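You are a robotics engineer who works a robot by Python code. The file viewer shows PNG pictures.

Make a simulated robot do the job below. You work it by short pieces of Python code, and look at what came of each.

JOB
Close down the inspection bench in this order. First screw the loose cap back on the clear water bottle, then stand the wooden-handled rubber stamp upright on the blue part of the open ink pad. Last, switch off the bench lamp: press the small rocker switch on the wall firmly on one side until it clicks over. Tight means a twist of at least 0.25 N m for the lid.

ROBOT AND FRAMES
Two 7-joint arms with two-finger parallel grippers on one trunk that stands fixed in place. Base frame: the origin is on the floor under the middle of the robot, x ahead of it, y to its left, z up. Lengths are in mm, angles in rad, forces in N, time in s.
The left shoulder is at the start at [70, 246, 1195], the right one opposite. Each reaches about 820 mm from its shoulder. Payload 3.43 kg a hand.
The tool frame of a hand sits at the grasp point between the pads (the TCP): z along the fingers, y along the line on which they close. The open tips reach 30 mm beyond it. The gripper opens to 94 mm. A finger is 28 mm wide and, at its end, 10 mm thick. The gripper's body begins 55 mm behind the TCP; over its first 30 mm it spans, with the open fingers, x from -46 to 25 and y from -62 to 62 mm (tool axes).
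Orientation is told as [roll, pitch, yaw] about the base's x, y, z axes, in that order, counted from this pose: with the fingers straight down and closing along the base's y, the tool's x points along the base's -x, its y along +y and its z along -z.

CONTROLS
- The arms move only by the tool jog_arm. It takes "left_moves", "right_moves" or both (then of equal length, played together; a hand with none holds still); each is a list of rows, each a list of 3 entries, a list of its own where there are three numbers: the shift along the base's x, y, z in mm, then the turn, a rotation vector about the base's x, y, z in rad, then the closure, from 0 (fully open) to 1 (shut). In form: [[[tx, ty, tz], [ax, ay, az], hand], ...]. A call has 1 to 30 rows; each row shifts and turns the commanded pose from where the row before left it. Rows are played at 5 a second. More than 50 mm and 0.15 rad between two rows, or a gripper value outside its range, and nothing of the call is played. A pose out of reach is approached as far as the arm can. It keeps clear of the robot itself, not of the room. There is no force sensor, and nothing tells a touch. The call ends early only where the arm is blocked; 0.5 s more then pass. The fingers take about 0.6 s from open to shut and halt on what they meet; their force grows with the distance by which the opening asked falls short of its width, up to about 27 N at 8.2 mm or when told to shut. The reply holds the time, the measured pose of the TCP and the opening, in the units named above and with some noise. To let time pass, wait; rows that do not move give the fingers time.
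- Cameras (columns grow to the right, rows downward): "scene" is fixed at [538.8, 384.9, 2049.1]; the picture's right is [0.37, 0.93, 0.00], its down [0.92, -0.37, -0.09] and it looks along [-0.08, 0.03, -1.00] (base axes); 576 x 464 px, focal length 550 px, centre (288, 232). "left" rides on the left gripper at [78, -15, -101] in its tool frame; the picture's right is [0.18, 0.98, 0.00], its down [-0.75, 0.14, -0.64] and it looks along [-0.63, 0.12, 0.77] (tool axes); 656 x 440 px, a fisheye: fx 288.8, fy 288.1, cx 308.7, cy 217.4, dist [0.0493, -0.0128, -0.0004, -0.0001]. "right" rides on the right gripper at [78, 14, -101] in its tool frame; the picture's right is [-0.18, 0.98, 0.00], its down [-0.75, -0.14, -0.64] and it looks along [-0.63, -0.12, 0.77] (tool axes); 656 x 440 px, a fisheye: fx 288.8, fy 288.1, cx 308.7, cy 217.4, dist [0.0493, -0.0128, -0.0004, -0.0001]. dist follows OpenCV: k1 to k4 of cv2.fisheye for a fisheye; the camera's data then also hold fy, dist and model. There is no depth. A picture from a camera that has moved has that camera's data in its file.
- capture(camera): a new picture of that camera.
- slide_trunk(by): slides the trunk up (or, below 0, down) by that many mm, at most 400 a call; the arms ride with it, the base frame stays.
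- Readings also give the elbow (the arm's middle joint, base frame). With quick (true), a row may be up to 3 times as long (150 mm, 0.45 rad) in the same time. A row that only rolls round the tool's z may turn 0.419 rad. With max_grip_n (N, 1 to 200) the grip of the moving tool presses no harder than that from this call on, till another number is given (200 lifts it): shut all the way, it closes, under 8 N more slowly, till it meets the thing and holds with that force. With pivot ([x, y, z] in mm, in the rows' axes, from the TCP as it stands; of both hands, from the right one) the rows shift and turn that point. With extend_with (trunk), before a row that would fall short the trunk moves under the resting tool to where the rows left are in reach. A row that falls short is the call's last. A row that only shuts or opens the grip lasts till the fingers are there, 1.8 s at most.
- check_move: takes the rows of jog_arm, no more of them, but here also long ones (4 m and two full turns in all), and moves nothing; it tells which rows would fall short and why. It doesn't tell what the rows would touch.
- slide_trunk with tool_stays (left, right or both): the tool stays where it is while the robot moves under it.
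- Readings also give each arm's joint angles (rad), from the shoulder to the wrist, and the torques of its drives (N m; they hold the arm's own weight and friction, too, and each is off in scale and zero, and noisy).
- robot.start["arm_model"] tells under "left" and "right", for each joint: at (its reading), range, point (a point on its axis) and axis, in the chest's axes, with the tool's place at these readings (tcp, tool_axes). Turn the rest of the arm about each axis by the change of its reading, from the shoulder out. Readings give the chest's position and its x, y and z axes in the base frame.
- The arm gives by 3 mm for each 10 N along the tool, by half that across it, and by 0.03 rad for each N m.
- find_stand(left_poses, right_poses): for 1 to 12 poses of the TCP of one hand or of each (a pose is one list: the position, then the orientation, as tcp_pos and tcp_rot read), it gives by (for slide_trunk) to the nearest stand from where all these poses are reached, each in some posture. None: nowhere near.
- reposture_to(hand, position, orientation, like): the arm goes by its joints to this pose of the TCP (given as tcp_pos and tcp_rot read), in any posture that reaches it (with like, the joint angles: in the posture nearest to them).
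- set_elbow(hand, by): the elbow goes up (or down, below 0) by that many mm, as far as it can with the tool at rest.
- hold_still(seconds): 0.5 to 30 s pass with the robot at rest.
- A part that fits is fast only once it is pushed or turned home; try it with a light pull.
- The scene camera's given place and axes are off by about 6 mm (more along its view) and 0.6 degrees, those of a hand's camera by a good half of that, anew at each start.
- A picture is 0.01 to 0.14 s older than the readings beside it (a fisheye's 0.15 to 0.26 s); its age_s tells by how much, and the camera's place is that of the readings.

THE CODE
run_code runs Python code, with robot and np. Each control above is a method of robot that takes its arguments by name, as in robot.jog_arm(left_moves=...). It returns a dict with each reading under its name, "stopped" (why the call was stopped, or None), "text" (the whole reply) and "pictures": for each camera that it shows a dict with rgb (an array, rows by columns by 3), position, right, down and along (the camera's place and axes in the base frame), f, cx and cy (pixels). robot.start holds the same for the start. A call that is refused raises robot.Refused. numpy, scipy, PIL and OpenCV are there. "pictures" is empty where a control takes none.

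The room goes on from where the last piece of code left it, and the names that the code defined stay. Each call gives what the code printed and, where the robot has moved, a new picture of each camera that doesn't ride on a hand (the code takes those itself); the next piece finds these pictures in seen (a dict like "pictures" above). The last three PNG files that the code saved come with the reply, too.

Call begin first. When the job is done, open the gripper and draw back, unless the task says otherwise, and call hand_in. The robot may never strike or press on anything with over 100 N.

Request:
begin()

```text
The code runs in /workdir/runs/start0.
t: 0.0
left_tcp_pos: [327.9, 500.9, 1329.6]
left_tcp_rot: [0.001, -0.002, -0.002]
left_opening: 94.0
left_joint angles: [2.939, -0.166, -1.03, 1.557, 0.909, -1.981, -0.354]
left_joint torques: [7.2, -4.76, -2.42, -6.85, -0.04, 0.01, 0.06]
left_elbow: [143.9, 224.7, 1475.6]
right_tcp_pos: [293.0, 11.7, 1308.9]
right_tcp_rot: [0.001, 0.001, -0.001]
right_opening: 94.0
right_joint angles: [2.438, 0.318, 1.642, 1.7, 1.676, 2.194, -2.41]
right_joint torques: [10.33, 2.58, 6.61, -4.41, 0.19, -0.03, -0.14]
right_elbow: [251.7, -310.9, 1414.8]
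trunk travel left (down, up): [-775.0, 65.0]
chest position: [0.2, 0.4, 1194.8]
chest axes: [[1.0, -0.0004, -0.0001], [0.0004, 1.0, -0.0001], [0.0001, 0.0001, 1.0]]
at 0 s; pictures: scene
```

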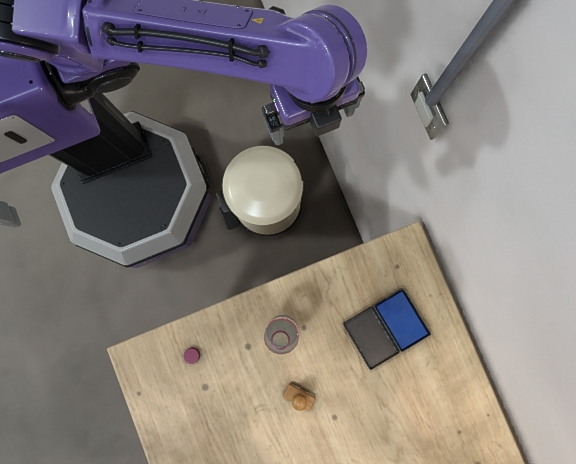

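```python
import numpy as np, cv2
from PIL import Image
s=robot.start
for k,v in s.items():
    if k!='pictures': print(k,v)
print({k:{a:b for a,b in v.items() if a!='rgb'} for k,v in s['pictures'].items()})
def save(p,name,sc=1):
    im=Image.fromarray(p['rgb'])
    if sc!=1: im=im.resize((int(im.width*sc),int(im.height*sc)),Image.LANCZOS)
    im.save(name)
L=robot.capture(camera='left'); R=robot.capture(camera='right')
print({k:{a:b for a,b in v.items() if a!='rgb'} for k,v in L['pictures'].items()})
save(L['pictures']['left'],'l.png',1.5); save(R['pictures']['right'],'r.png',1.5); save(s['pictures']['scene'],'s.png',2)
```

```text
stopped None
text t: 0.0
left_tcp_pos: [327.9, 500.9, 1329.6]
left_tcp_rot: [0.001, -0.002, -0.002]
left_opening: 94.0
left_joint angles: [2.939, -0.166, -1.03, 1.557, 0.909, -1.981, -0.354]
left_joint torques: [7.2, -4.76, -2.42, -6.85, -0.04, 0.01, 0.06]
left_elbow: [143.9, 224.7, 1475.6]
right_tcp_pos: [293.0, 11.7, 1308.9]
right_tcp_rot: [0.001, 0.001, -0.001]
right_opening: 94.0
right_joint angles: [2.438, 0.318, 1.642, 1.7, 1.676, 2.194, -2.41]
right_joint torques: [10.33, 2.58, 6.61, -4.41, 0.19, -0.03, -0.14]
right_elbow: [251.7, -310.9, 1414.8]
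trunk travel left (down, up): [-775.0, 65.0]
chest position: [0.2, 0.4, 1194.8]
chest axes: [[1.0, -0.0004, -0.0001], [0.0004, 1.0, -0.0001], [0.0001, 0.0001, 1.0]]
t 0.0
left_tcp_pos [327.9, 500.9, 1329.6]
left_tcp_rot [0.001, -0.002, -0.002]
left_opening 94.0
left_joint angles [2.939, -0.166, -1.03, 1.557, 0.909, -1.981, -0.354]
left_joint torques [7.2, -4.76, -2.42, -6.85, -0.04, 0.01, 0.06]
left_elbow [143.9, 224.7, 1475.6]
right_tcp_pos [293.0, 11.7, 1308.9]
right_tcp_rot [0.001, 0.001, -0.001]
right_opening 94.0
right_joint angles [2.438, 0.318, 1.642, 1.7, 1.676, 2.194, -2.41]
right_joint torques [10.33, 2.58, 6.61, -4.41, 0.19, -0.03, -0.14]
right_elbow [251.7, -310.9, 1414.8]
trunk travel left (down, up) [-775.0, 65.0]
chest position [0.2, 0.4, 1194.8]
chest axes [[1.0, -0.0004, -0.0001], [0.0004, 1.0, -0.0001], [0.0001, 0.0001, 1.0]]
arm_model {'left': {'at': [2.93966, -0.16563, -1.02992, 1.55648, 0.90984, -1.98077, -0.35378], 'range': [[-1.15192, 2.96706], [-0.40143, 2.56563], [-2.56563, 2.56563], [0.03491, 2.51327], [-2.86234, 2.86234], [-2.86234, 2.86234], [-3.00197, 3.00197]], 'point': [[69.9, 176.9, 0.1], [69.9, 246.2, 0.1], [87.1, 231.8, 84.0], [143.0, 223.4, 280.9], [205.9, 308.4, 314.8], [327.8, 500.2, 326.0], [327.8, 500.2, 271.0]], 'axis': [[0.0, -1.0, -0.0001], [-0.9797, 0.0, 0.2005], [-0.1978, 0.1651, -0.9662], [-0.8228, 0.5079, 0.2552], [-0.5356, -0.843, -0.0492], [0.2994, -0.8127, 0.4999], [-0.0001, -0.0004, 1.0]], 'slides': [False, False, False, False, False, False, False], 'tcp': [327.8, 500.2, 136.0], 'tool_axes': [[-1.0, 0.0006, -0.0001], [0.0006, 1.0, 0.0004], [0.0001, 0.0004, -1.0]]}, 'right': {'at': [2.43822, 0.31695, 1.6427, 1.6996, 1.67482, 2.19458, -2.41082], 'range': [[-1.15192, 2.96706], [-0.40143, 2.56563], [-2.56563, 2.56563], [0.03491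, 2.51327], [-2.86234, 2.86234], [-2.86234, 2.86234], [-3.00197, 3.00197]], 'point': [[69.9, -177.2, 0.1], [69.9, -246.4, 0.0], [123.3, -273.5, 63.0], [252.2, -308.6, 218.3], [277.9, -209.3, 260.8], [292.9, 13.6, 303.7], [292.9, 13.6, 248.7]], 'axis': [[0.0, -1.0, -0.0001], [0.7627, 0.0001, -0.6468], [0.6145, -0.3118, 0.7246], [-0.7752, -0.0683, 0.628], [0.0662, 0.9799, 0.1883], [-0.5777, 0.6455, -0.4996], [-0.0004, 0.0006, -1.0]], 'slides': [False, False, False, False, False, False, False], 'tcp': [292.9, 13.7, 113.7], 'tool_axes': [[-1.0, 0.0006, 0.0004], [0.0006, 1.0, 0.0006], [-0.0004, 0.0006, -1.0]]}}
{'scene': {'position': array([ 538.8,  384.9, 2049.1]), 'right': array([0.373 , 0.9278, 0.    ]), 'down': array([ 0.9244, -0.3716, -0.0864]), 'along': array([-0.0802,  0.0322, -0.9963]), 'f': 549.6, 'cx': 288.0, 'cy': 232.0, 'age_s': 0.128}, 'right': {'position': array([ 215.7,   27.9, 1407.6]), 'right': array([0.1859, 0.9826, 0.    ]), 'down': array([ 0.7541, -0.1426,  0.641 ]), 'along': array([ 0.6299, -0.1191, -0.7675]), 'f': 288.8, 'cx': 308.7, 'cy': 217.4, 'fy': 288.1, 'dist': array([ 0.0493, -0.0128, -0.0004, -0.0001]), 'model': 'fisheye', 'age_s': 0.235}, 'left': {'position': array([ 249.5,  484.4, 1432. ]), 'right': array([-1.814e-01,  9.834e-01,  1.000e-04]), 'down': array([0.7539, 0.1389, 0.6422]), 'along': array([ 0.6315,  0.1166, -0.7666]), 'f': 288.8, 'cx': 308.7, 'cy': 217.4, 'fy': 288.1, 'dist': array([ 0.0493, -0.0128, -0.0004, -0.0001]), 'model': 'fisheye', 'age_s': 0.24}}
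{'left': {'position': array([ 249.5,  484.4, 1432. ]), 'right': array([-1.814e-01,  9.834e-01,  1.000e-04]), 'down': array([0.7539, 0.1389, 0.6422]), 'along': array([ 0.6315,  0.1166, -0.7666]), 'f': 288.8, 'cx': 308.7, 'cy': 217.4, 'fy': 288.1, 'dist': array([ 0.0493, -0.0128, -0.0004, -0.0001]), 'model': 'fisheye', 'age_s': 0.24}}
at 0 s; pictures: l.png, r.png, s.png
```

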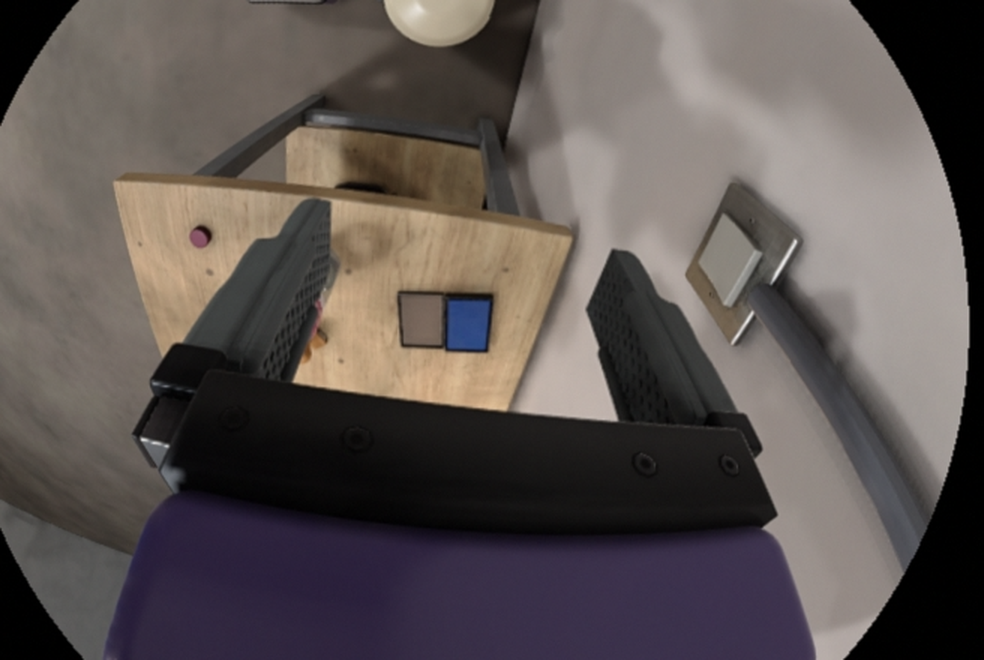

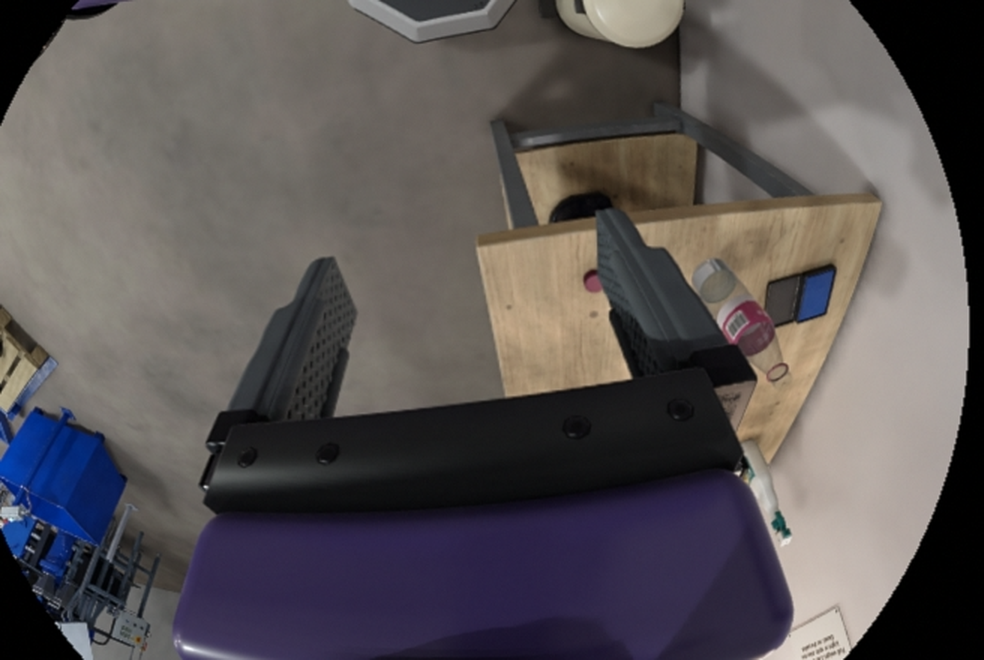

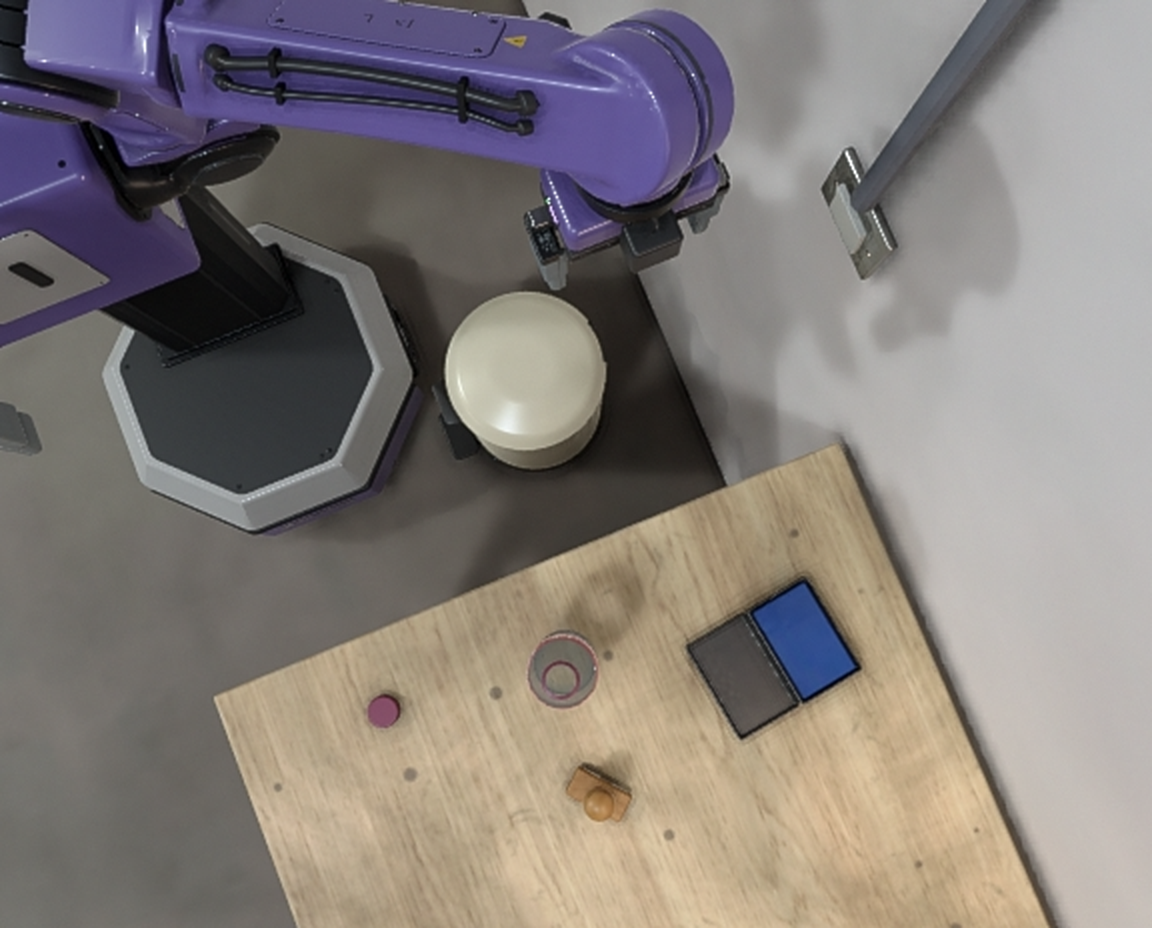

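```python
from scipy.spatial.transform import Rotation as Rot
np.set_printoptions(precision=3,suppress=True,linewidth=150)
def ray(p,u,v):
    x=(u-p['cx'])/p['f']; y=(v-p['cy'])/p.get('fy',p['f'])
    if p.get('model')=='fisheye':
        td=np.hypot(x,y); k=p['dist']; t=td
        for _ in range(20):
            f=t*(1+k[0]*t**2+k[1]*t**4+k[2]*t**6+k[3]*t**8)-td
            df=1+3*k[0]*t**2+5*k[1]*t**4+7*k[2]*t**6+9*k[3]*t**8
            t-=f/df
        d=np.array([np.sin(t)*x/max(td,1e-9),np.sin(t)*y/max(td,1e-9),np.cos(t)])
    else: d=np.array([x,y,1.]);d/=np.linalg.norm(d)
    M=np.array([p['right'],p['down'],p['along']]).T
    d=M@d
    return np.array(p['position'],float),d/np.linalg.norm(d)
def proj(p,X):
    X=np.asarray(X,float)
    M=np.array([p['right'],p['down'],p['along']])
    c=(X-p['position'])@M.T
    if p.get('model')=='fisheye':
        r=np.hypot(c[...,0],c[...,1]); t=np.arctan2(r,c[...,2]);k=p['dist']
        td=t*(1+k[0]*t**2+k[1]*t**4+k[2]*t**6+k[3]*t**8)
        return np.stack([p['cx']+p['f']*td*c[...,0]/np.maximum(r,1e-9),p['cy']+p['fy']*td*c[...,1]/np.maximum(r,1e-9)],-1)
    return np.stack([p['cx']+p['f']*c[...,0]/c[...,2],p['cy']+p['f']*c[...,1]/c[...,2]],-1)
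def tri(*obs):
    A=np.zeros((3,3));b=np.zeros(3)
    rs=[ray(*o) for o in obs]
    for o,d in rs:
        P=np.eye(3)-np.outer(d,d);A+=P;b+=P@o
    X=np.linalg.solve(A,b)
    return X,np.array([np.linalg.norm(np.cross(X-o,d)) for o,d in rs])
def onz(p,u,v,z):
    o,d=ray(p,u,v);return o+d*(z-o[2])/d[2]
S0=s['pictures']['scene'];L0=L['pictures']['left'];R0=R['pictures']['right']
def f15(u,v): return ((u+.5)/1.5-.5,(v+.5)/1.5-.5)
def f2(u,v): return ((u+.5)/2-.5,(v+.5)/2-.5)
print('corner R',tri((S0,*f2(216,697)),(L0,*f15(115,181)),(R0,*f15(477,245))))
print('corner L',tri((S0,*f2(840,445)),(L0,*f15(573,237)),(R0,*f15(881,202))))
print('cap',tri((S0,*f2(383,712)),(L0,*f15(199,238)),(R0,*f15(593,282))))
print('blue',tri((S0,*f2(804,640)),(L0,*f15(468,323)),(R0,*f15(816,293))))
print('mouth',tri((S0,*f2(561,679)),(R0,*f15(778,372))))
print('switch',tri((S0,*f2(848,216)),(L0,*f15(728,258))))
print('plate',tri((S0,*f2(850,148)),(L0,*f15(802,241))),tri((S0,*f2(864,278)),(L0,*f15(688,272))),tri((S0,*f2(897,247)),(L0,*f15(735,344))),tri((S0,*f2(823,188)),(L0,*f15(733,183))))
def crop(p,box,sc,name,pts=None):
    im=Image.fromarray(p['rgb']).crop(box); im=im.resize((im.width*sc,im.height*sc),Image.BICUBIC)
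    a=np.array(im)
    if pts is not None:
        for q in np.reshape(pts,(-1,2)):
            cv2.circle(a,(int(round((q[0]-box[0]+.5)*sc-.5)),int(round((q[1]-box[1]+.5)*sc-.5))),1,(0,255,0),-1)
    Image.fromarray(a).save(name)
crop(S0,(170,280,450,430),4,'s.png'); crop(R0,(380,140,600,320),5,'r.png'); crop(L0,(430,100,570,250),6,'l.png')
```

```text
corner R (array([516.438, -17.975, 878.361]), array([14.382, 12.19 , 11.744]))
corner L (array([518.118, 699.841, 871.542]), array([13.374,  5.6  , 10.662]))
cap (array([597.073, 141.654, 893.8  ]), array([12.569, 10.553, 11.139]))
blue (array([693.076, 578.926, 887.404]), array([12.752,  5.772, 14.125]))
mouth (array([ 621.222,  342.006, 1099.084]), array([9.693, 9.693]))
switch (array([ 358.728,  698.18 , 1179.703]), array([6.968, 6.968]))
plate (array([ 315.741,  705.217, 1226.539]), array([9.957, 9.957])) (array([ 403.565,  708.953, 1127.911]), array([7.69, 7.69])) (array([ 403.943,  708.377, 1223.529]), array([7.278, 7.278])) (array([ 315.918,  706.988, 1130.445]), array([9.453, 9.453]))
at 0 s; pictures: s.png, r.png, l.png
```

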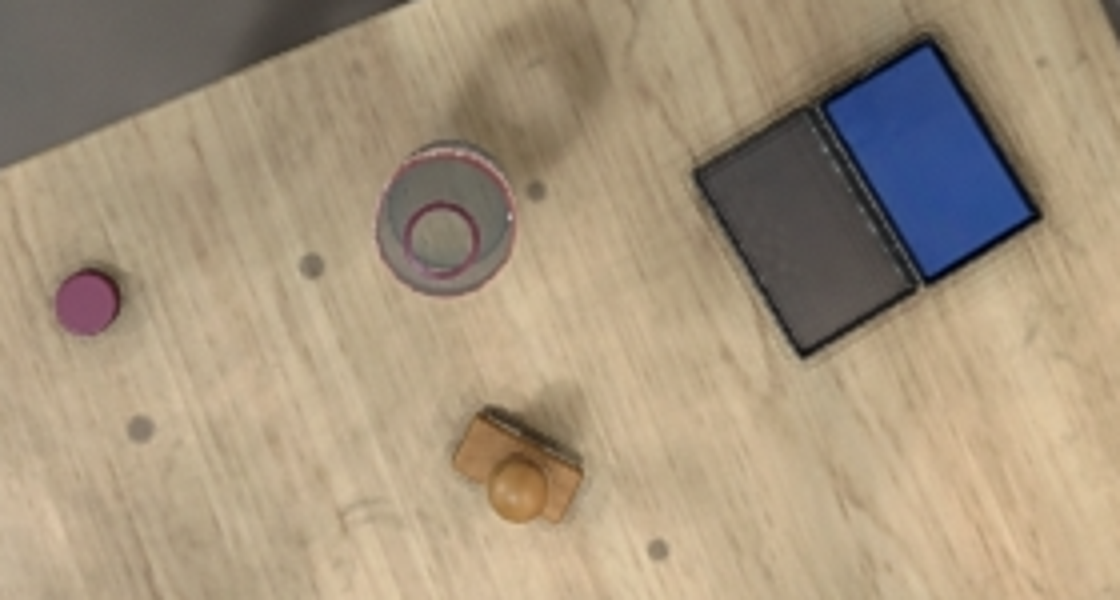

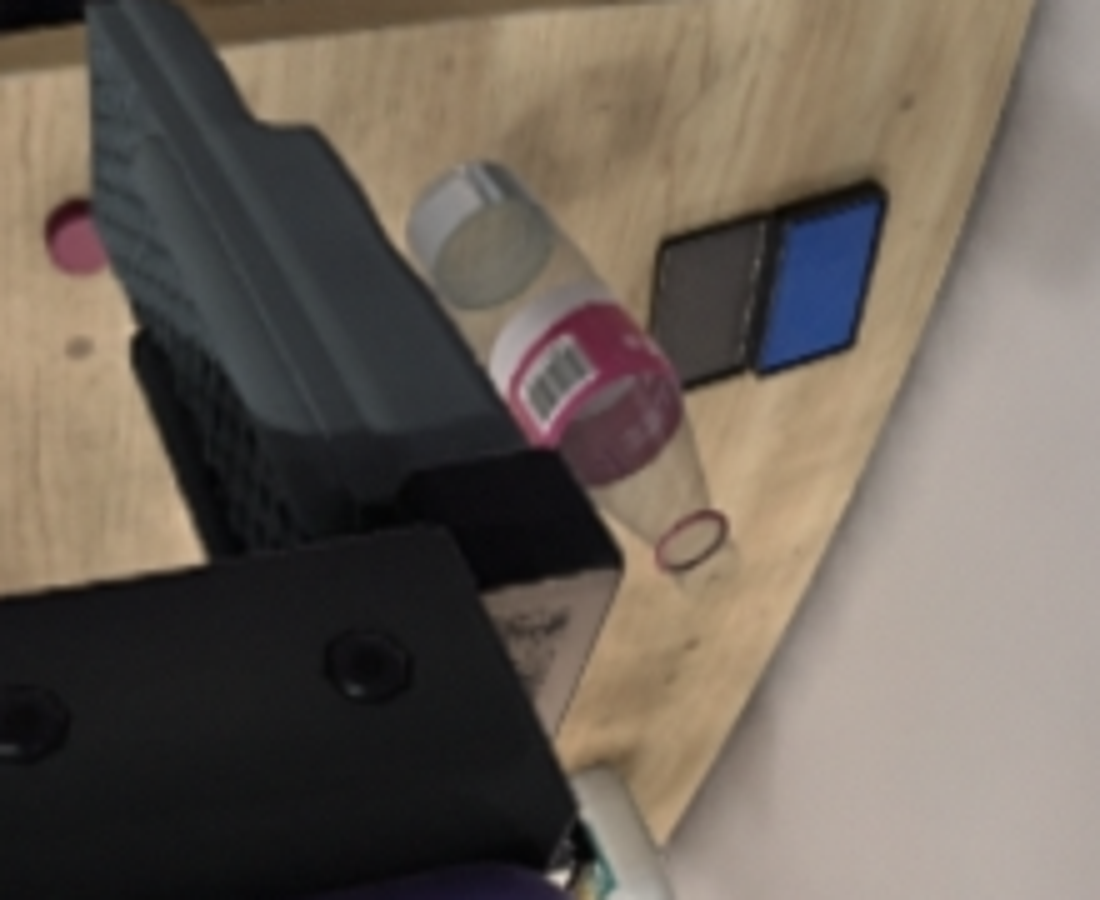

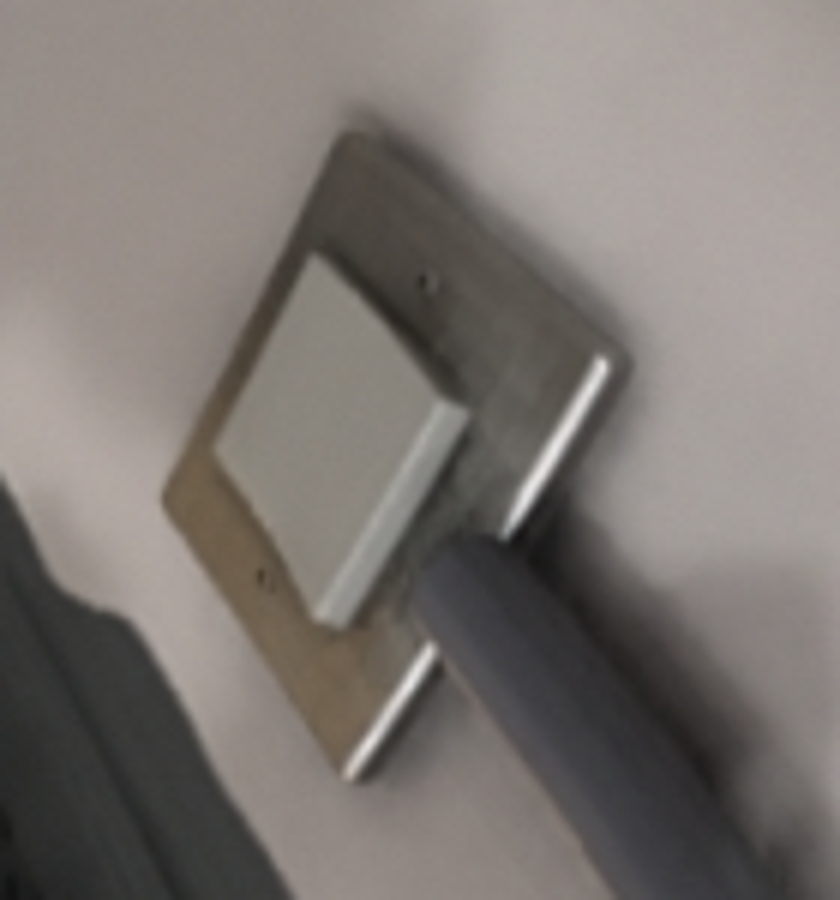

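```python
from scipy.optimize import least_squares
AM=s['arm_model']; RT0=np.diag([-1.,1,-1])
def rpy2R(r): return Rot.from_euler('xyz',r).as_matrix()@RT0
def R2rpy(R): return Rot.from_matrix(R@RT0.T).as_euler('xyz')
def fk(h,q,cz=1194.8,pts=False):
    m=AM[h];R=np.eye(3);t=np.zeros(3);P=[];A=[]
    for i in range(7):
        a=np.array(m['axis'][i]);a=a/np.linalg.norm(a);p=np.array(m['point'][i])
        P.append(R@p+t+[0,0,cz]);A.append(R@a)
        Ri=Rot.from_rotvec(a*(q[i]-m['at'][i])).as_matrix()
        t=R@(p-Ri@p)+t;R=R@Ri
    X=R@np.array(m['tcp'])+t+[0,0,cz];Rt=R@np.array(m['tool_axes']).T
    return (X,Rt,np.array(P),np.array(A)) if pts else (X,Rt)
def ik(h,X,R,q0,cz,w=0.5,elb=None):
    rg=np.array(AM[h]['range'])
    def f(q):
        x,r,P,A=fk(h,q,cz,True)
        e=[x-X,300*Rot.from_matrix(r@R.T).as_rotvec(),w*(q-q0)]
        if elb is not None: e.append(0.01*(P[3]-elb))
        return np.concatenate(e)
    r=least_squares(f,np.clip(q0,rg[:,0]+.021,rg[:,1]-.021),bounds=(rg[:,0]+.02,rg[:,1]-.02))
    return r.x,np.linalg.norm(r.fun[:6])
for h in ['left','right']:
    X,Rr,P,A=fk(h,np.zeros(7),0,True);print(h,X,'\n',Rr,'\n',P,'\n',A)
def toolR(z,xhint):
    z=np.array(z,float);z/=np.linalg.norm(z);x=np.array(xhint,float);x-=z*(x@z);x/=np.linalg.norm(x)
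    return np.array([x,np.cross(z,x),z]).T
for cz in [1000,1050,1100,1150]:
    d=np.array([620-70,340+246,1000-cz]);d=d/np.linalg.norm(d)
    for back in [0,10,20]:
        X=np.array([620,340,1000])-back*d
        print(cz,back,robot.find_stand(right_poses=[list(X)+list(R2rpy(toolR(d,[0,0,1])))],left_poses=[[620,340,1115,0,0,0]])['text'][:200])
```

```text
left [  69.784  246.099 -813.981] 
 [[-1. -0. -0.]
 [-0.  1.  0.]
 [ 0.  0. -1.]] 
 [[  69.9    176.9      0.1  ]
 [  69.899  246.2      0.114]
 [  69.875  246.135  -86.733]
 [  40.225  246.119 -289.43 ]
 [  69.859  246.189 -396.445]
 [  69.84   246.163 -623.981]
 [  69.819  246.147 -678.981]] 
 [[ 0.    -1.    -0.   ]
 [ 1.     0.     0.   ]
 [-0.     0.     1.   ]
 [-0.     1.    -0.   ]
 [ 0.    -0.     1.   ]
 [ 0.    -0.866  0.5  ]
 [ 0.    -0.     1.   ]]
right [  69.833 -246.321 -813.942] 
 [[-1. -0.  0.]
 [-0.  1.  0.]
 [-0.  0. -1.]] 
 [[  69.9   -177.2      0.1  ]
 [  69.84  -246.4      0.164]
 [  69.864 -246.395  -86.755]
 [  40.216 -246.386 -289.453]
 [  69.838 -246.397 -396.456]
 [  69.766 -246.383 -623.942]
 [  69.774 -246.343 -678.942]] 
 [[ 0.    -1.    -0.   ]
 [-1.     0.    -0.   ]
 [ 0.     0.    -1.   ]
 [-0.     1.     0.   ]
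 [ 0.     0.    -1.   ]
 [-0.    -0.866 -0.5  ]
 [ 0.     0.    -1.   ]]
solution.py:74: UserWarning: Gimbal lock detected. Setting third angle to zero since it is not possible to uniquely determine all angles.
1000 0 by: None
1000 10 by: None
1000 20 by: None
1050 0 by: None
1050 10 by: None
1050 20 by: None
1100 0 by: None
1100 10 by: None
1100 20 by: None
1150 0 by: None
1150 10 by: None
1150 20 by: None
at 0 s; pictures: scene
```

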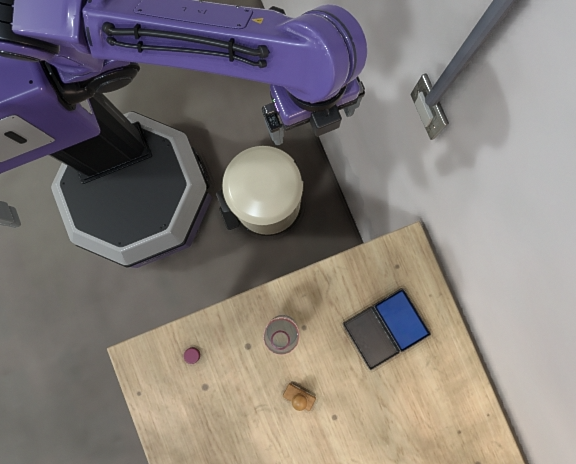

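```python
import warnings; warnings.filterwarnings('ignore')
last=robot.capture(camera='left')
GR={'left':0.,'right':0.}
def upd(r):
    global last
    last=r; return r
def pose(h,r=None):
    r=r or last
    return np.array(r[h+'_tcp_pos'],float),rpy2R(r[h+'_tcp_rot'])
def show(r=None,hs=('left','right')):
    r=r or last
    print('t',r.get('t'),'stopped',r.get('stopped'),'chest',r.get('chest position'))
    for h in hs: print(' ',h,r[h+'_tcp_pos'],r[h+'_tcp_rot'],'open',r[h+'_opening'],'q',r[h+'_joint angles'],'tau',r[h+'_joint torques'],'elb',r[h+'_elbow'])
def mkrows(X0,R0_,X,R,g,step=40,astep=0.13):
    d=np.array(X,float)-X0; rv=Rot.from_matrix(R@R0_.T).as_rotvec()
    n=max(1,int(np.ceil(max(np.linalg.norm(d)/step,np.linalg.norm(rv)/astep))))
    return [[(d/n).tolist(),(rv/n).tolist(),float(g)] for _ in range(n)]
def jog(h,rows,**kw):
    for i in range(0,len(rows),30):
        r=upd(robot.jog_arm(**{h+'_moves':rows[i:i+30]},**kw))
        if r['stopped']: print('STOP',r['stopped']); break
    GR[h]=rows[-1][2]
    return r
def goto(h,X,R=None,g=None,step=40,astep=0.13,check=False,**kw):
    X0,R0_=pose(h)
    if R is None: R=R0_
    R=np.array(R,float)
    if R.shape==(3,): R=rpy2R(R)
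    rows=mkrows(X0,R0_,X,R,GR[h] if g is None else g,step,astep)
    if check: return robot.check_move(**{h+'_moves':rows[:30]})['text']
    return jog(h,rows,**kw)
PICS=[]
def cap(h,name=None,sc=1.5):
    r=upd(robot.capture(camera=h)); p=r['pictures'][h]; p['cam']=h
    if h!='scene': p['tcp']=pose(h,r); p['open']=r[h+'_opening']; p['q']=r[h+'_joint angles']
    PICS.append(p)
    if name: save(p,name,sc)
    return p
print(last.keys())
print(goto('left',[520,450,1250],[0,-0.2,0],check=True))
for xy in [(560,200),(570,240),(580,270),(590,290),(560,290),(600,300),(620,250)]:
    out=[]
    for yaw in [0.6,0.8,1.0,1.2]:
        Rr=toolR([np.cos(yaw),np.sin(yaw),0],[0,0,1])
        out.append(robot.find_stand(right_poses=[[xy[0],xy[1],990]+list(R2rpy(toolR([np.cos(yaw),np.sin(yaw),-0.05],[0,0,1])))],left_poses=[[xy[0],xy[1],1130,0,0,0]])['text'])
    print(xy,out)
```

```text
dict_keys(['stopped', 'text', 'taken', 'pictures'])
Traceback (most recent call last):
  File "code4", line 41, in <module>
    print(goto('left',[520,450,1250],[0,-0.2,0],check=True))
          ~~~~^^^^^^^^^^^^^^^^^^^^^^^^^^^^^^^^^^^^^^^^^^^^^
  File "code4", line 26, in goto
    X0,R0_=pose(h)
           ~~~~^^^
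  File "code4", line 10, in pose
    return np.array(r[h+'_tcp_pos'],float),rpy2R(r[h+'_tcp_rot'])
                    ~^^^^^^^^^^^^^^
KeyError: 'left_tcp_pos'
at 0 s; pictures: none, as the robot has not moved
```

```python
print(last['text'],last['taken'])
upd(robot.hold_still(seconds=0.5))
def cap(h,name=None,sc=1.5):
    r=robot.capture(camera=h); p=r['pictures'][h]; p['cam']=h
    if h!='scene': p['tcp']=pose(h); p['open']=last[h+'_opening']; p['q']=last[h+'_joint angles']
    PICS.append(p)
    if name: save(p,name,sc)
    return p
show()
print(goto('left',[520,450,1250],[0,-0.2,0],check=True))
for xy in [(560,200),(570,240),(580,270),(590,290),(560,290),(600,300),(620,250)]:
    out=[]
    for yaw in [0.6,0.8,1.0,1.2]:
        out.append(robot.find_stand(right_poses=[[xy[0],xy[1],990]+list(R2rpy(toolR([np.cos(yaw),np.sin(yaw),-0.05],[0,0,1])))],left_poses=[[xy[0],xy[1],1130,0,0,0]])['text'])
    print(xy,out)
```

```text
taken 
t 0.5 stopped None chest [0.2, 0.4, 1194.8]
  left [327.7, 501.0, 1329.6] [0.001, -0.002, -0.001] open 94.0 q [2.939, -0.166, -1.03, 1.557, 0.909, -1.981, -0.354] tau [7.15, -4.81, -2.27, -6.69, -0.05, 0.01, 0.07] elb [143.9, 224.7, 1475.6]
  right [293.1, 11.8, 1308.9] [0.001, 0.001, 0.001] open 94.0 q [2.438, 0.318, 1.642, 1.7, 1.676, 2.194, -2.41] tau [10.27, 2.27, 6.65, -4.17, 0.13, -0.06, -0.19] elb [253.0, -309.0, 1411.2]
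every row is in reach
(560, 200) ['by: 0.0', 'by: 0.0', 'by: 0.0', 'by: 0.0']
(570, 240) ['by: 0.0', 'by: 0.0', 'by: 0.0', 'by: 0.0']
(580, 270) ['by: 0.0', 'by: 0.0', 'by: 0.0', 'by: 0.0']
(590, 290) ['by: 0.0', 'by: 0.0', 'by: 0.0', 'by: -100.0']
(560, 290) ['by: 0.0', 'by: 0.0', 'by: 0.0', 'by: 0.0']
(600, 300) ['by: -100.0', 'by: -100.0', 'by: -100.0', 'by: None']
(620, 250) ['by: 0.0', 'by: 0.0', 'by: 0.0', 'by: -100.0']
at 1 s; pictures: scene
```

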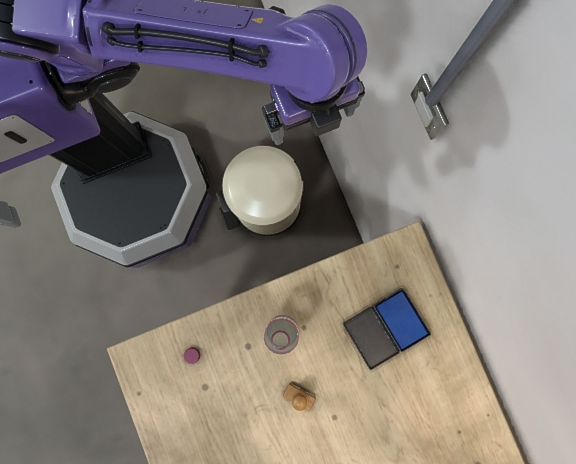

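```python
goto('left',[540,470,1260],[0,-0.2,0]); upd(robot.hold_still(seconds=0.5)); show(hs=['left']); cap('left','a.png')
goto('left',[640,430,1260],[0,-0.3,0]); upd(robot.hold_still(seconds=0.5)); show(hs=['left']); cap('left','b.png')
goto('left',[620,250,1250],[0,-0.3,0.3]); upd(robot.hold_still(seconds=0.5)); show(hs=['left']); cap('left','c.png')
```

```text
t 2.8 stopped None chest [0.5, 0.5, 1194.9]
  left [541.9, 467.6, 1260.9] [-0.002, -0.199, 0.0] open 94.0 q [2.538, -0.063, -0.864, 1.196, 1.143, -1.707, -0.241] tau [14.2, -4.75, -3.64, -6.47, 0.1, 0.19, 0.02] elb [250.0, 251.4, 1425.9]
t 4.5 stopped None chest [0.4, 0.5, 1194.9]
  left [638.2, 430.7, 1258.9] [-0.002, -0.301, 0.0] open 94.0 q [2.347, 0.026, -0.75, 0.808, 1.164, -1.695, -0.03] tau [16.78, -3.88, -3.1, -6.17, 0.12, 0.25, 0.03] elb [290.8, 274.3, 1382.6]
t 7.5 stopped None chest [0.2, 0.1, 1194.6]
  left [621.0, 249.1, 1251.2] [0.004, -0.302, 0.304] open 94.0 q [2.651, -0.105, -0.099, 1.183, 0.457, -1.401, 0.67] tau [14.41, 1.35, -1.41, -7.75, -0.11, 0.21, 0.01] elb [232.6, 219.5, 1436.8]
at 8 s; pictures: scene, a.png, b.png, c.png
```

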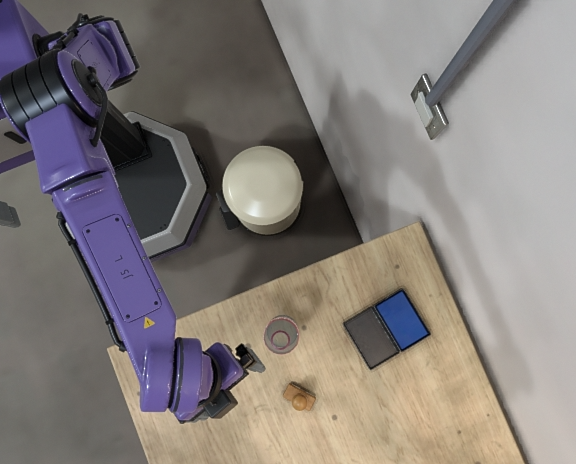

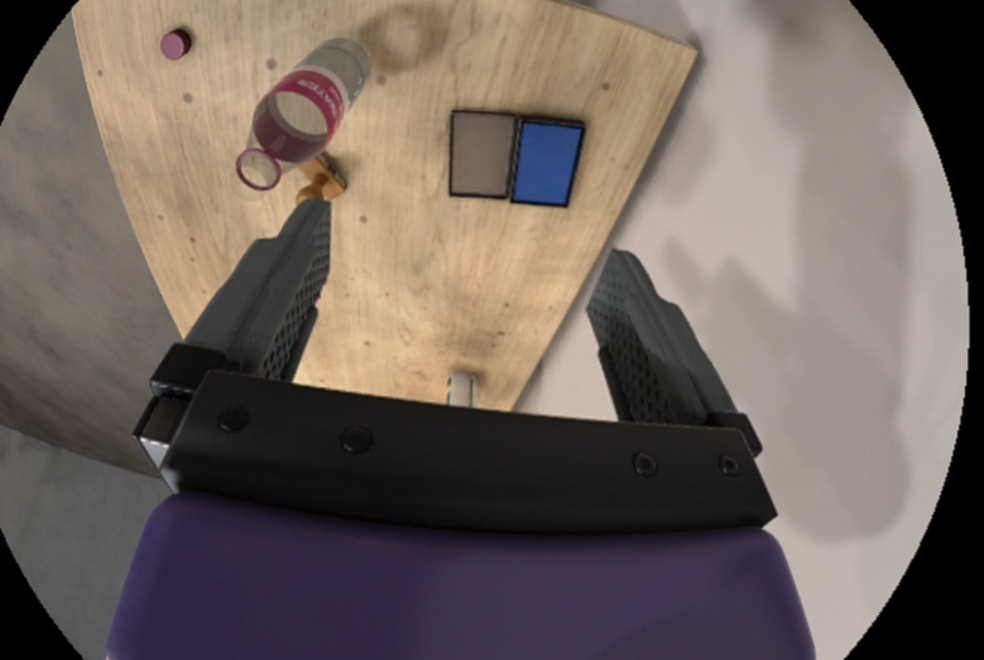

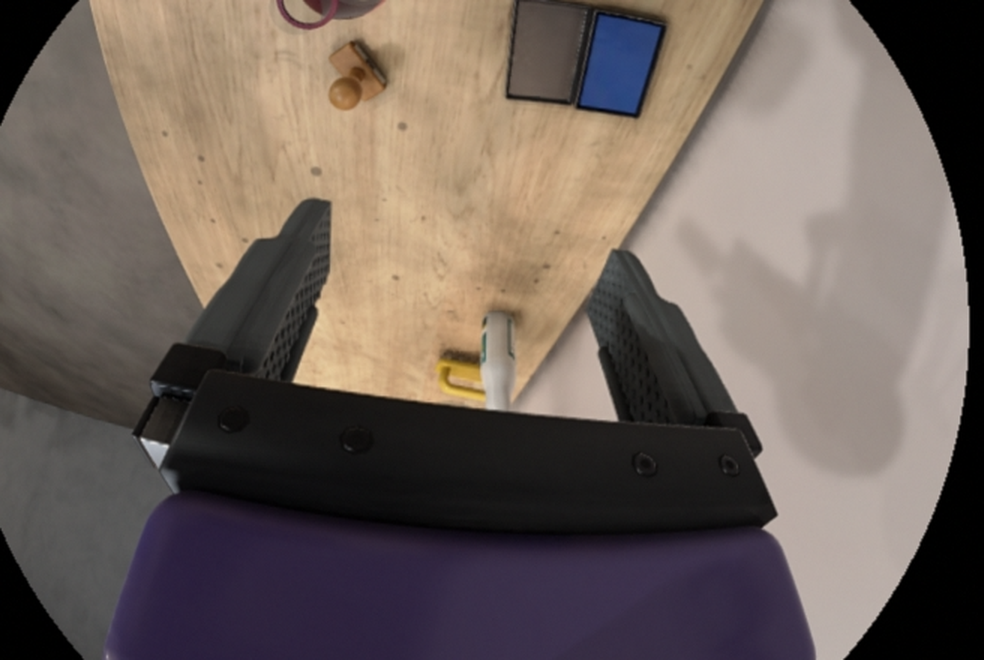

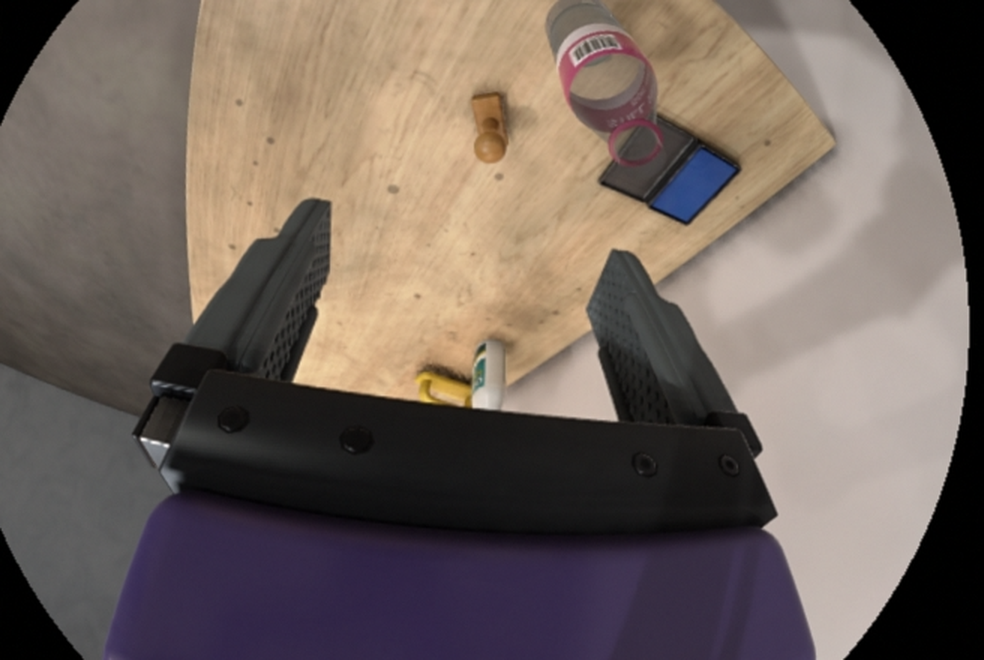

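```python
def settle(t=0.5): return upd(robot.hold_still(seconds=t))
def look(h,X,R,name=None):
    t=goto(h,X,R,check=True)
    if 'every row is in reach' not in t: print('SKIP',X,t); return
    goto(h,X,R); settle(); show(hs=[h]); return cap(h,name)
look('left',[570,200,1200],[0,0,0.6],'a.png')
look('left',[560,230,1220],[0,0,1.4],'b.png')
look('left',[560,300,1240],[0,0,0.0])
look('left',[570,400,1220],[0,0,-0.8],'c.png')
```

```text
t 9.4 stopped None chest [0.3, 0.3, 1194.6]
  left [570.0, 201.9, 1199.5] [-0.008, 0.003, 0.598] open 94.0 q [2.628, -0.147, -0.054, 1.271, 0.653, -1.628, 1.073] tau [14.49, 2.14, -1.25, -7.15, 0.01, 0.01, 0.01] elb [234.7, 204.6, 1425.8]
t 11.9 stopped None chest [0.3, 0.4, 1194.6]
  left [559.9, 229.5, 1221.2] [0.004, 0.002, 1.395] open 94.0 q [2.66, -0.206, -0.204, 1.283, 0.801, -1.707, 1.78] tau [14.04, 1.52, -2.42, -6.9, -0.04, 0.04, 0.03] elb [225.2, 195.9, 1433.9]
t 15.2 stopped None chest [0.2, 0.3, 1194.7]
  left [558.9, 300.6, 1238.9] [0.002, 0.002, 0.004] open 94.0 q [2.679, 0.099, -0.035, 1.223, 0.464, -1.751, 0.476] tau [14.03, -1.99, 0.46, -7.32, -0.03, 0.0, 0.07] elb [226.1, 277.7, 1443.2]
t 17.7 stopped None chest [0.4, 0.6, 1194.7]
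  left [569.8, 399.1, 1220.7] [0.001, -0.003, -0.8] open 94.0 q [2.585, 0.374, 0.065, 1.084, 0.213, -1.803, -0.356] tau [14.52, -5.82, 2.52, -6.64, -0.02, 0.02, 0.08] elb [238.8, 349.6, 1408.2]
at 18 s; pictures: scene, a.png, b.png, c.png
```

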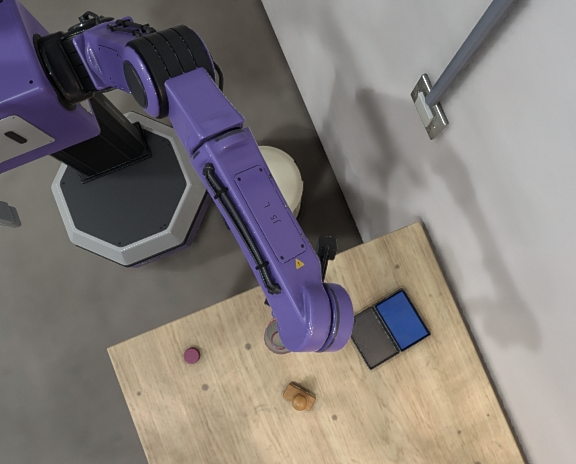

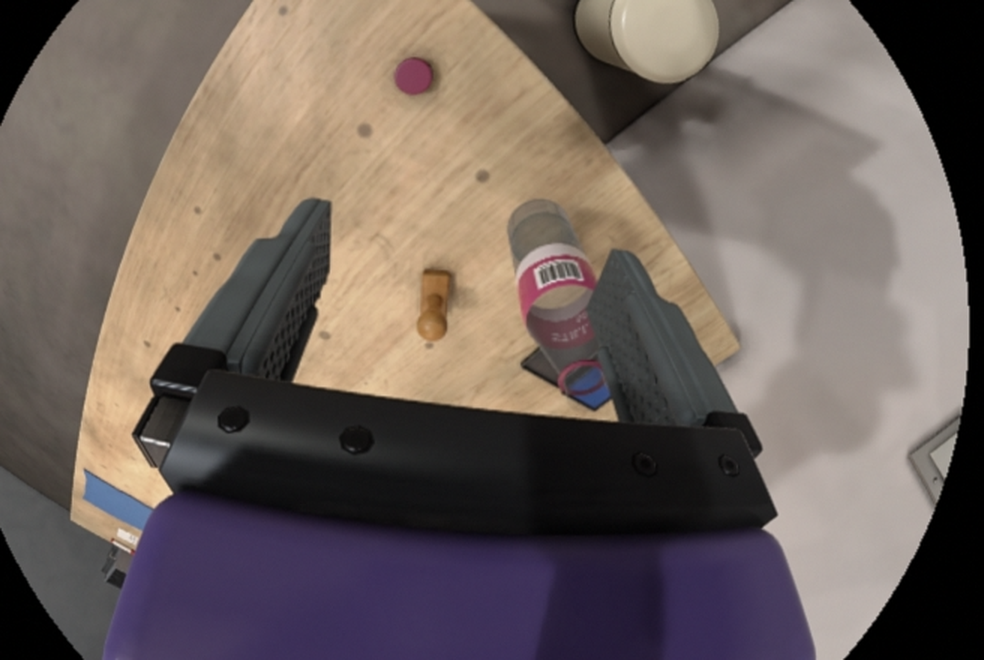

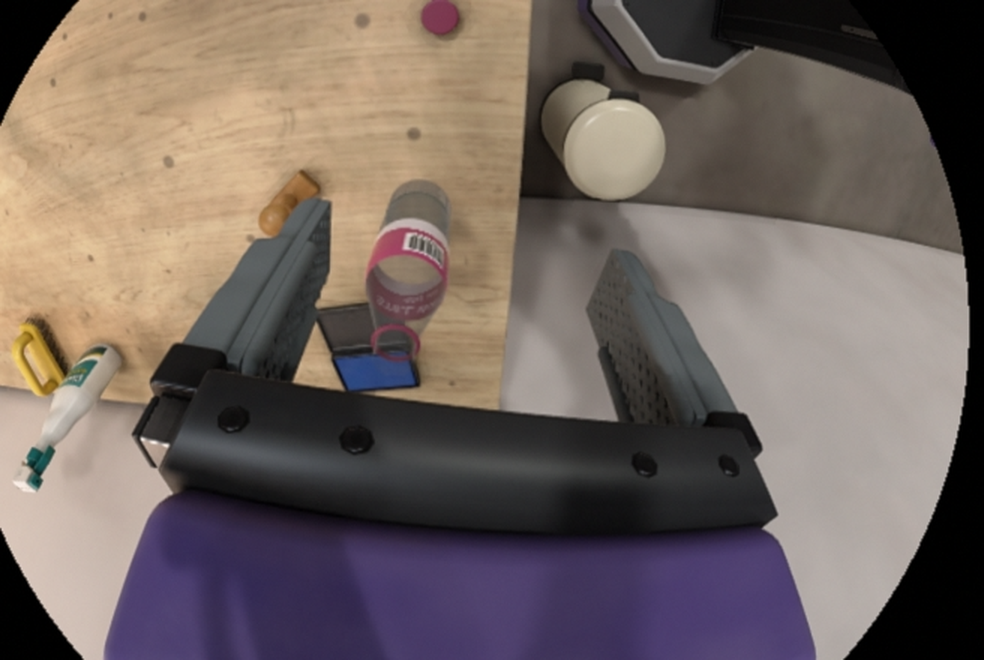

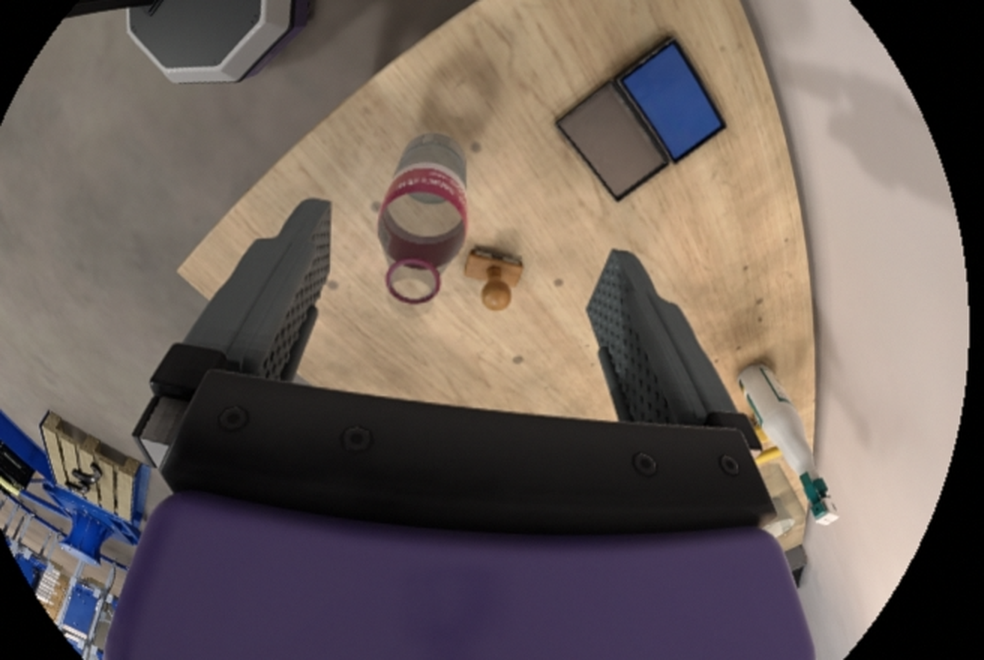

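```python
L0['cam']='left';L0['tcp']=pose('left',s);R0['cam']='right';R0['tcp']=pose('right',s);S0['cam']='scene'
for p in PICS+[L0,R0]:
    X,Rr=p['tcp'];M=np.array([p['right'],p['down'],p['along']]).T
    print(p['cam'],Rr.T@(p['position']-X),Rot.from_matrix(Rr.T@M).as_rotvec())
CAL={'left':np.zeros(6),'right':np.zeros(6),'scene':np.zeros(6)}
def cal(p,c=None):
    c=CAL[p['cam']] if c is None else c
    M=np.array([p['right'],p['down'],p['along']]).T
    u,_,vt=np.linalg.svd(M);M=u@vt
    q=dict(p);q['position']=p['position']+M@c[:3];M2=M@Rot.from_rotvec(c[3:6]).as_matrix()
    q['right'],q['down'],q['along']=M2.T
    return q
mL=np.full((440,656),255,np.uint8)
cv2.fillPoly(mL,[(np.array([(0,660),(90,660),(120,420),(150,340),(245,230),(305,190),(340,195),(342,270),(305,378),(605,410),(578,310),(608,240),(640,245),(690,300),(770,420),(790,520),(830,660)])/1.5).astype(np.int32)],0)
mR=np.full((440,656),255,np.uint8)
cv2.fillPoly(mR,[(np.array([(160,660),(195,450),(265,310),(315,248),(342,250),(365,310),(345,405),(620,370),(590,270),(590,200),(625,203),(680,245),(765,360),(755,470),(805,620),(800,660)])/1.5).astype(np.int32)],0)
yy,xx=np.mgrid[:440,:656];cm=(np.hypot(xx-308.7,yy-217.4)<315)
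mL[~cm]=0;mR[~cm]=0
GX=np.arange(480,1000,1.);GY=np.arange(-50,740,1.)
def ortho(p,z,gx=GX,gy=GY):
    P=np.stack(list(np.meshgrid(gx,gy,indexing='ij'))+[np.full((len(gx),len(gy)),z)],-1)
    uv=proj(p,P).astype(np.float32)
    im=cv2.remap(p['rgb'],uv[...,0],uv[...,1],cv2.INTER_CUBIC)
    m={'left':mL,'right':mR,'scene':np.full((464,576),255,np.uint8)}[p['cam']]
    return im,cv2.remap(m,uv[...,0],uv[...,1],cv2.INTER_NEAREST)
ALL=PICS+[L0,R0,S0]
O=[ortho(cal(p),875.) for p in ALL]
rows=[np.hstack([O[i][0] for i in range(j,j+2)]) for j in range(0,10,2)]
Image.fromarray(np.vstack(rows[:3])).save('a.png');Image.fromarray(np.vstack(rows[3:])).save('b.png')
```

```text
left [ 77.208 -14.799 -99.702] [-0.581 -0.481  1.325]
left [ 78.08  -14.2   -99.914] [-0.579 -0.479  1.326]
left [  78.676  -14.556 -100.506] [-0.577 -0.483  1.325]
left [  77.77   -14.702 -100.453] [-0.581 -0.481  1.329]
left [ 78.918 -13.285 -98.296] [-0.581 -0.481  1.325]
left [  77.765  -15.087 -101.575] [-0.582 -0.48   1.326]
left [  76.354  -14.525 -101.144] [-0.576 -0.481  1.326]
left [  78.162  -16.554 -102.573] [-0.578 -0.481  1.326]
right [ 77.415  16.221 -98.606] [-0.505 -0.61   1.677]
at 18 s; pictures: a.png, b.png
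```

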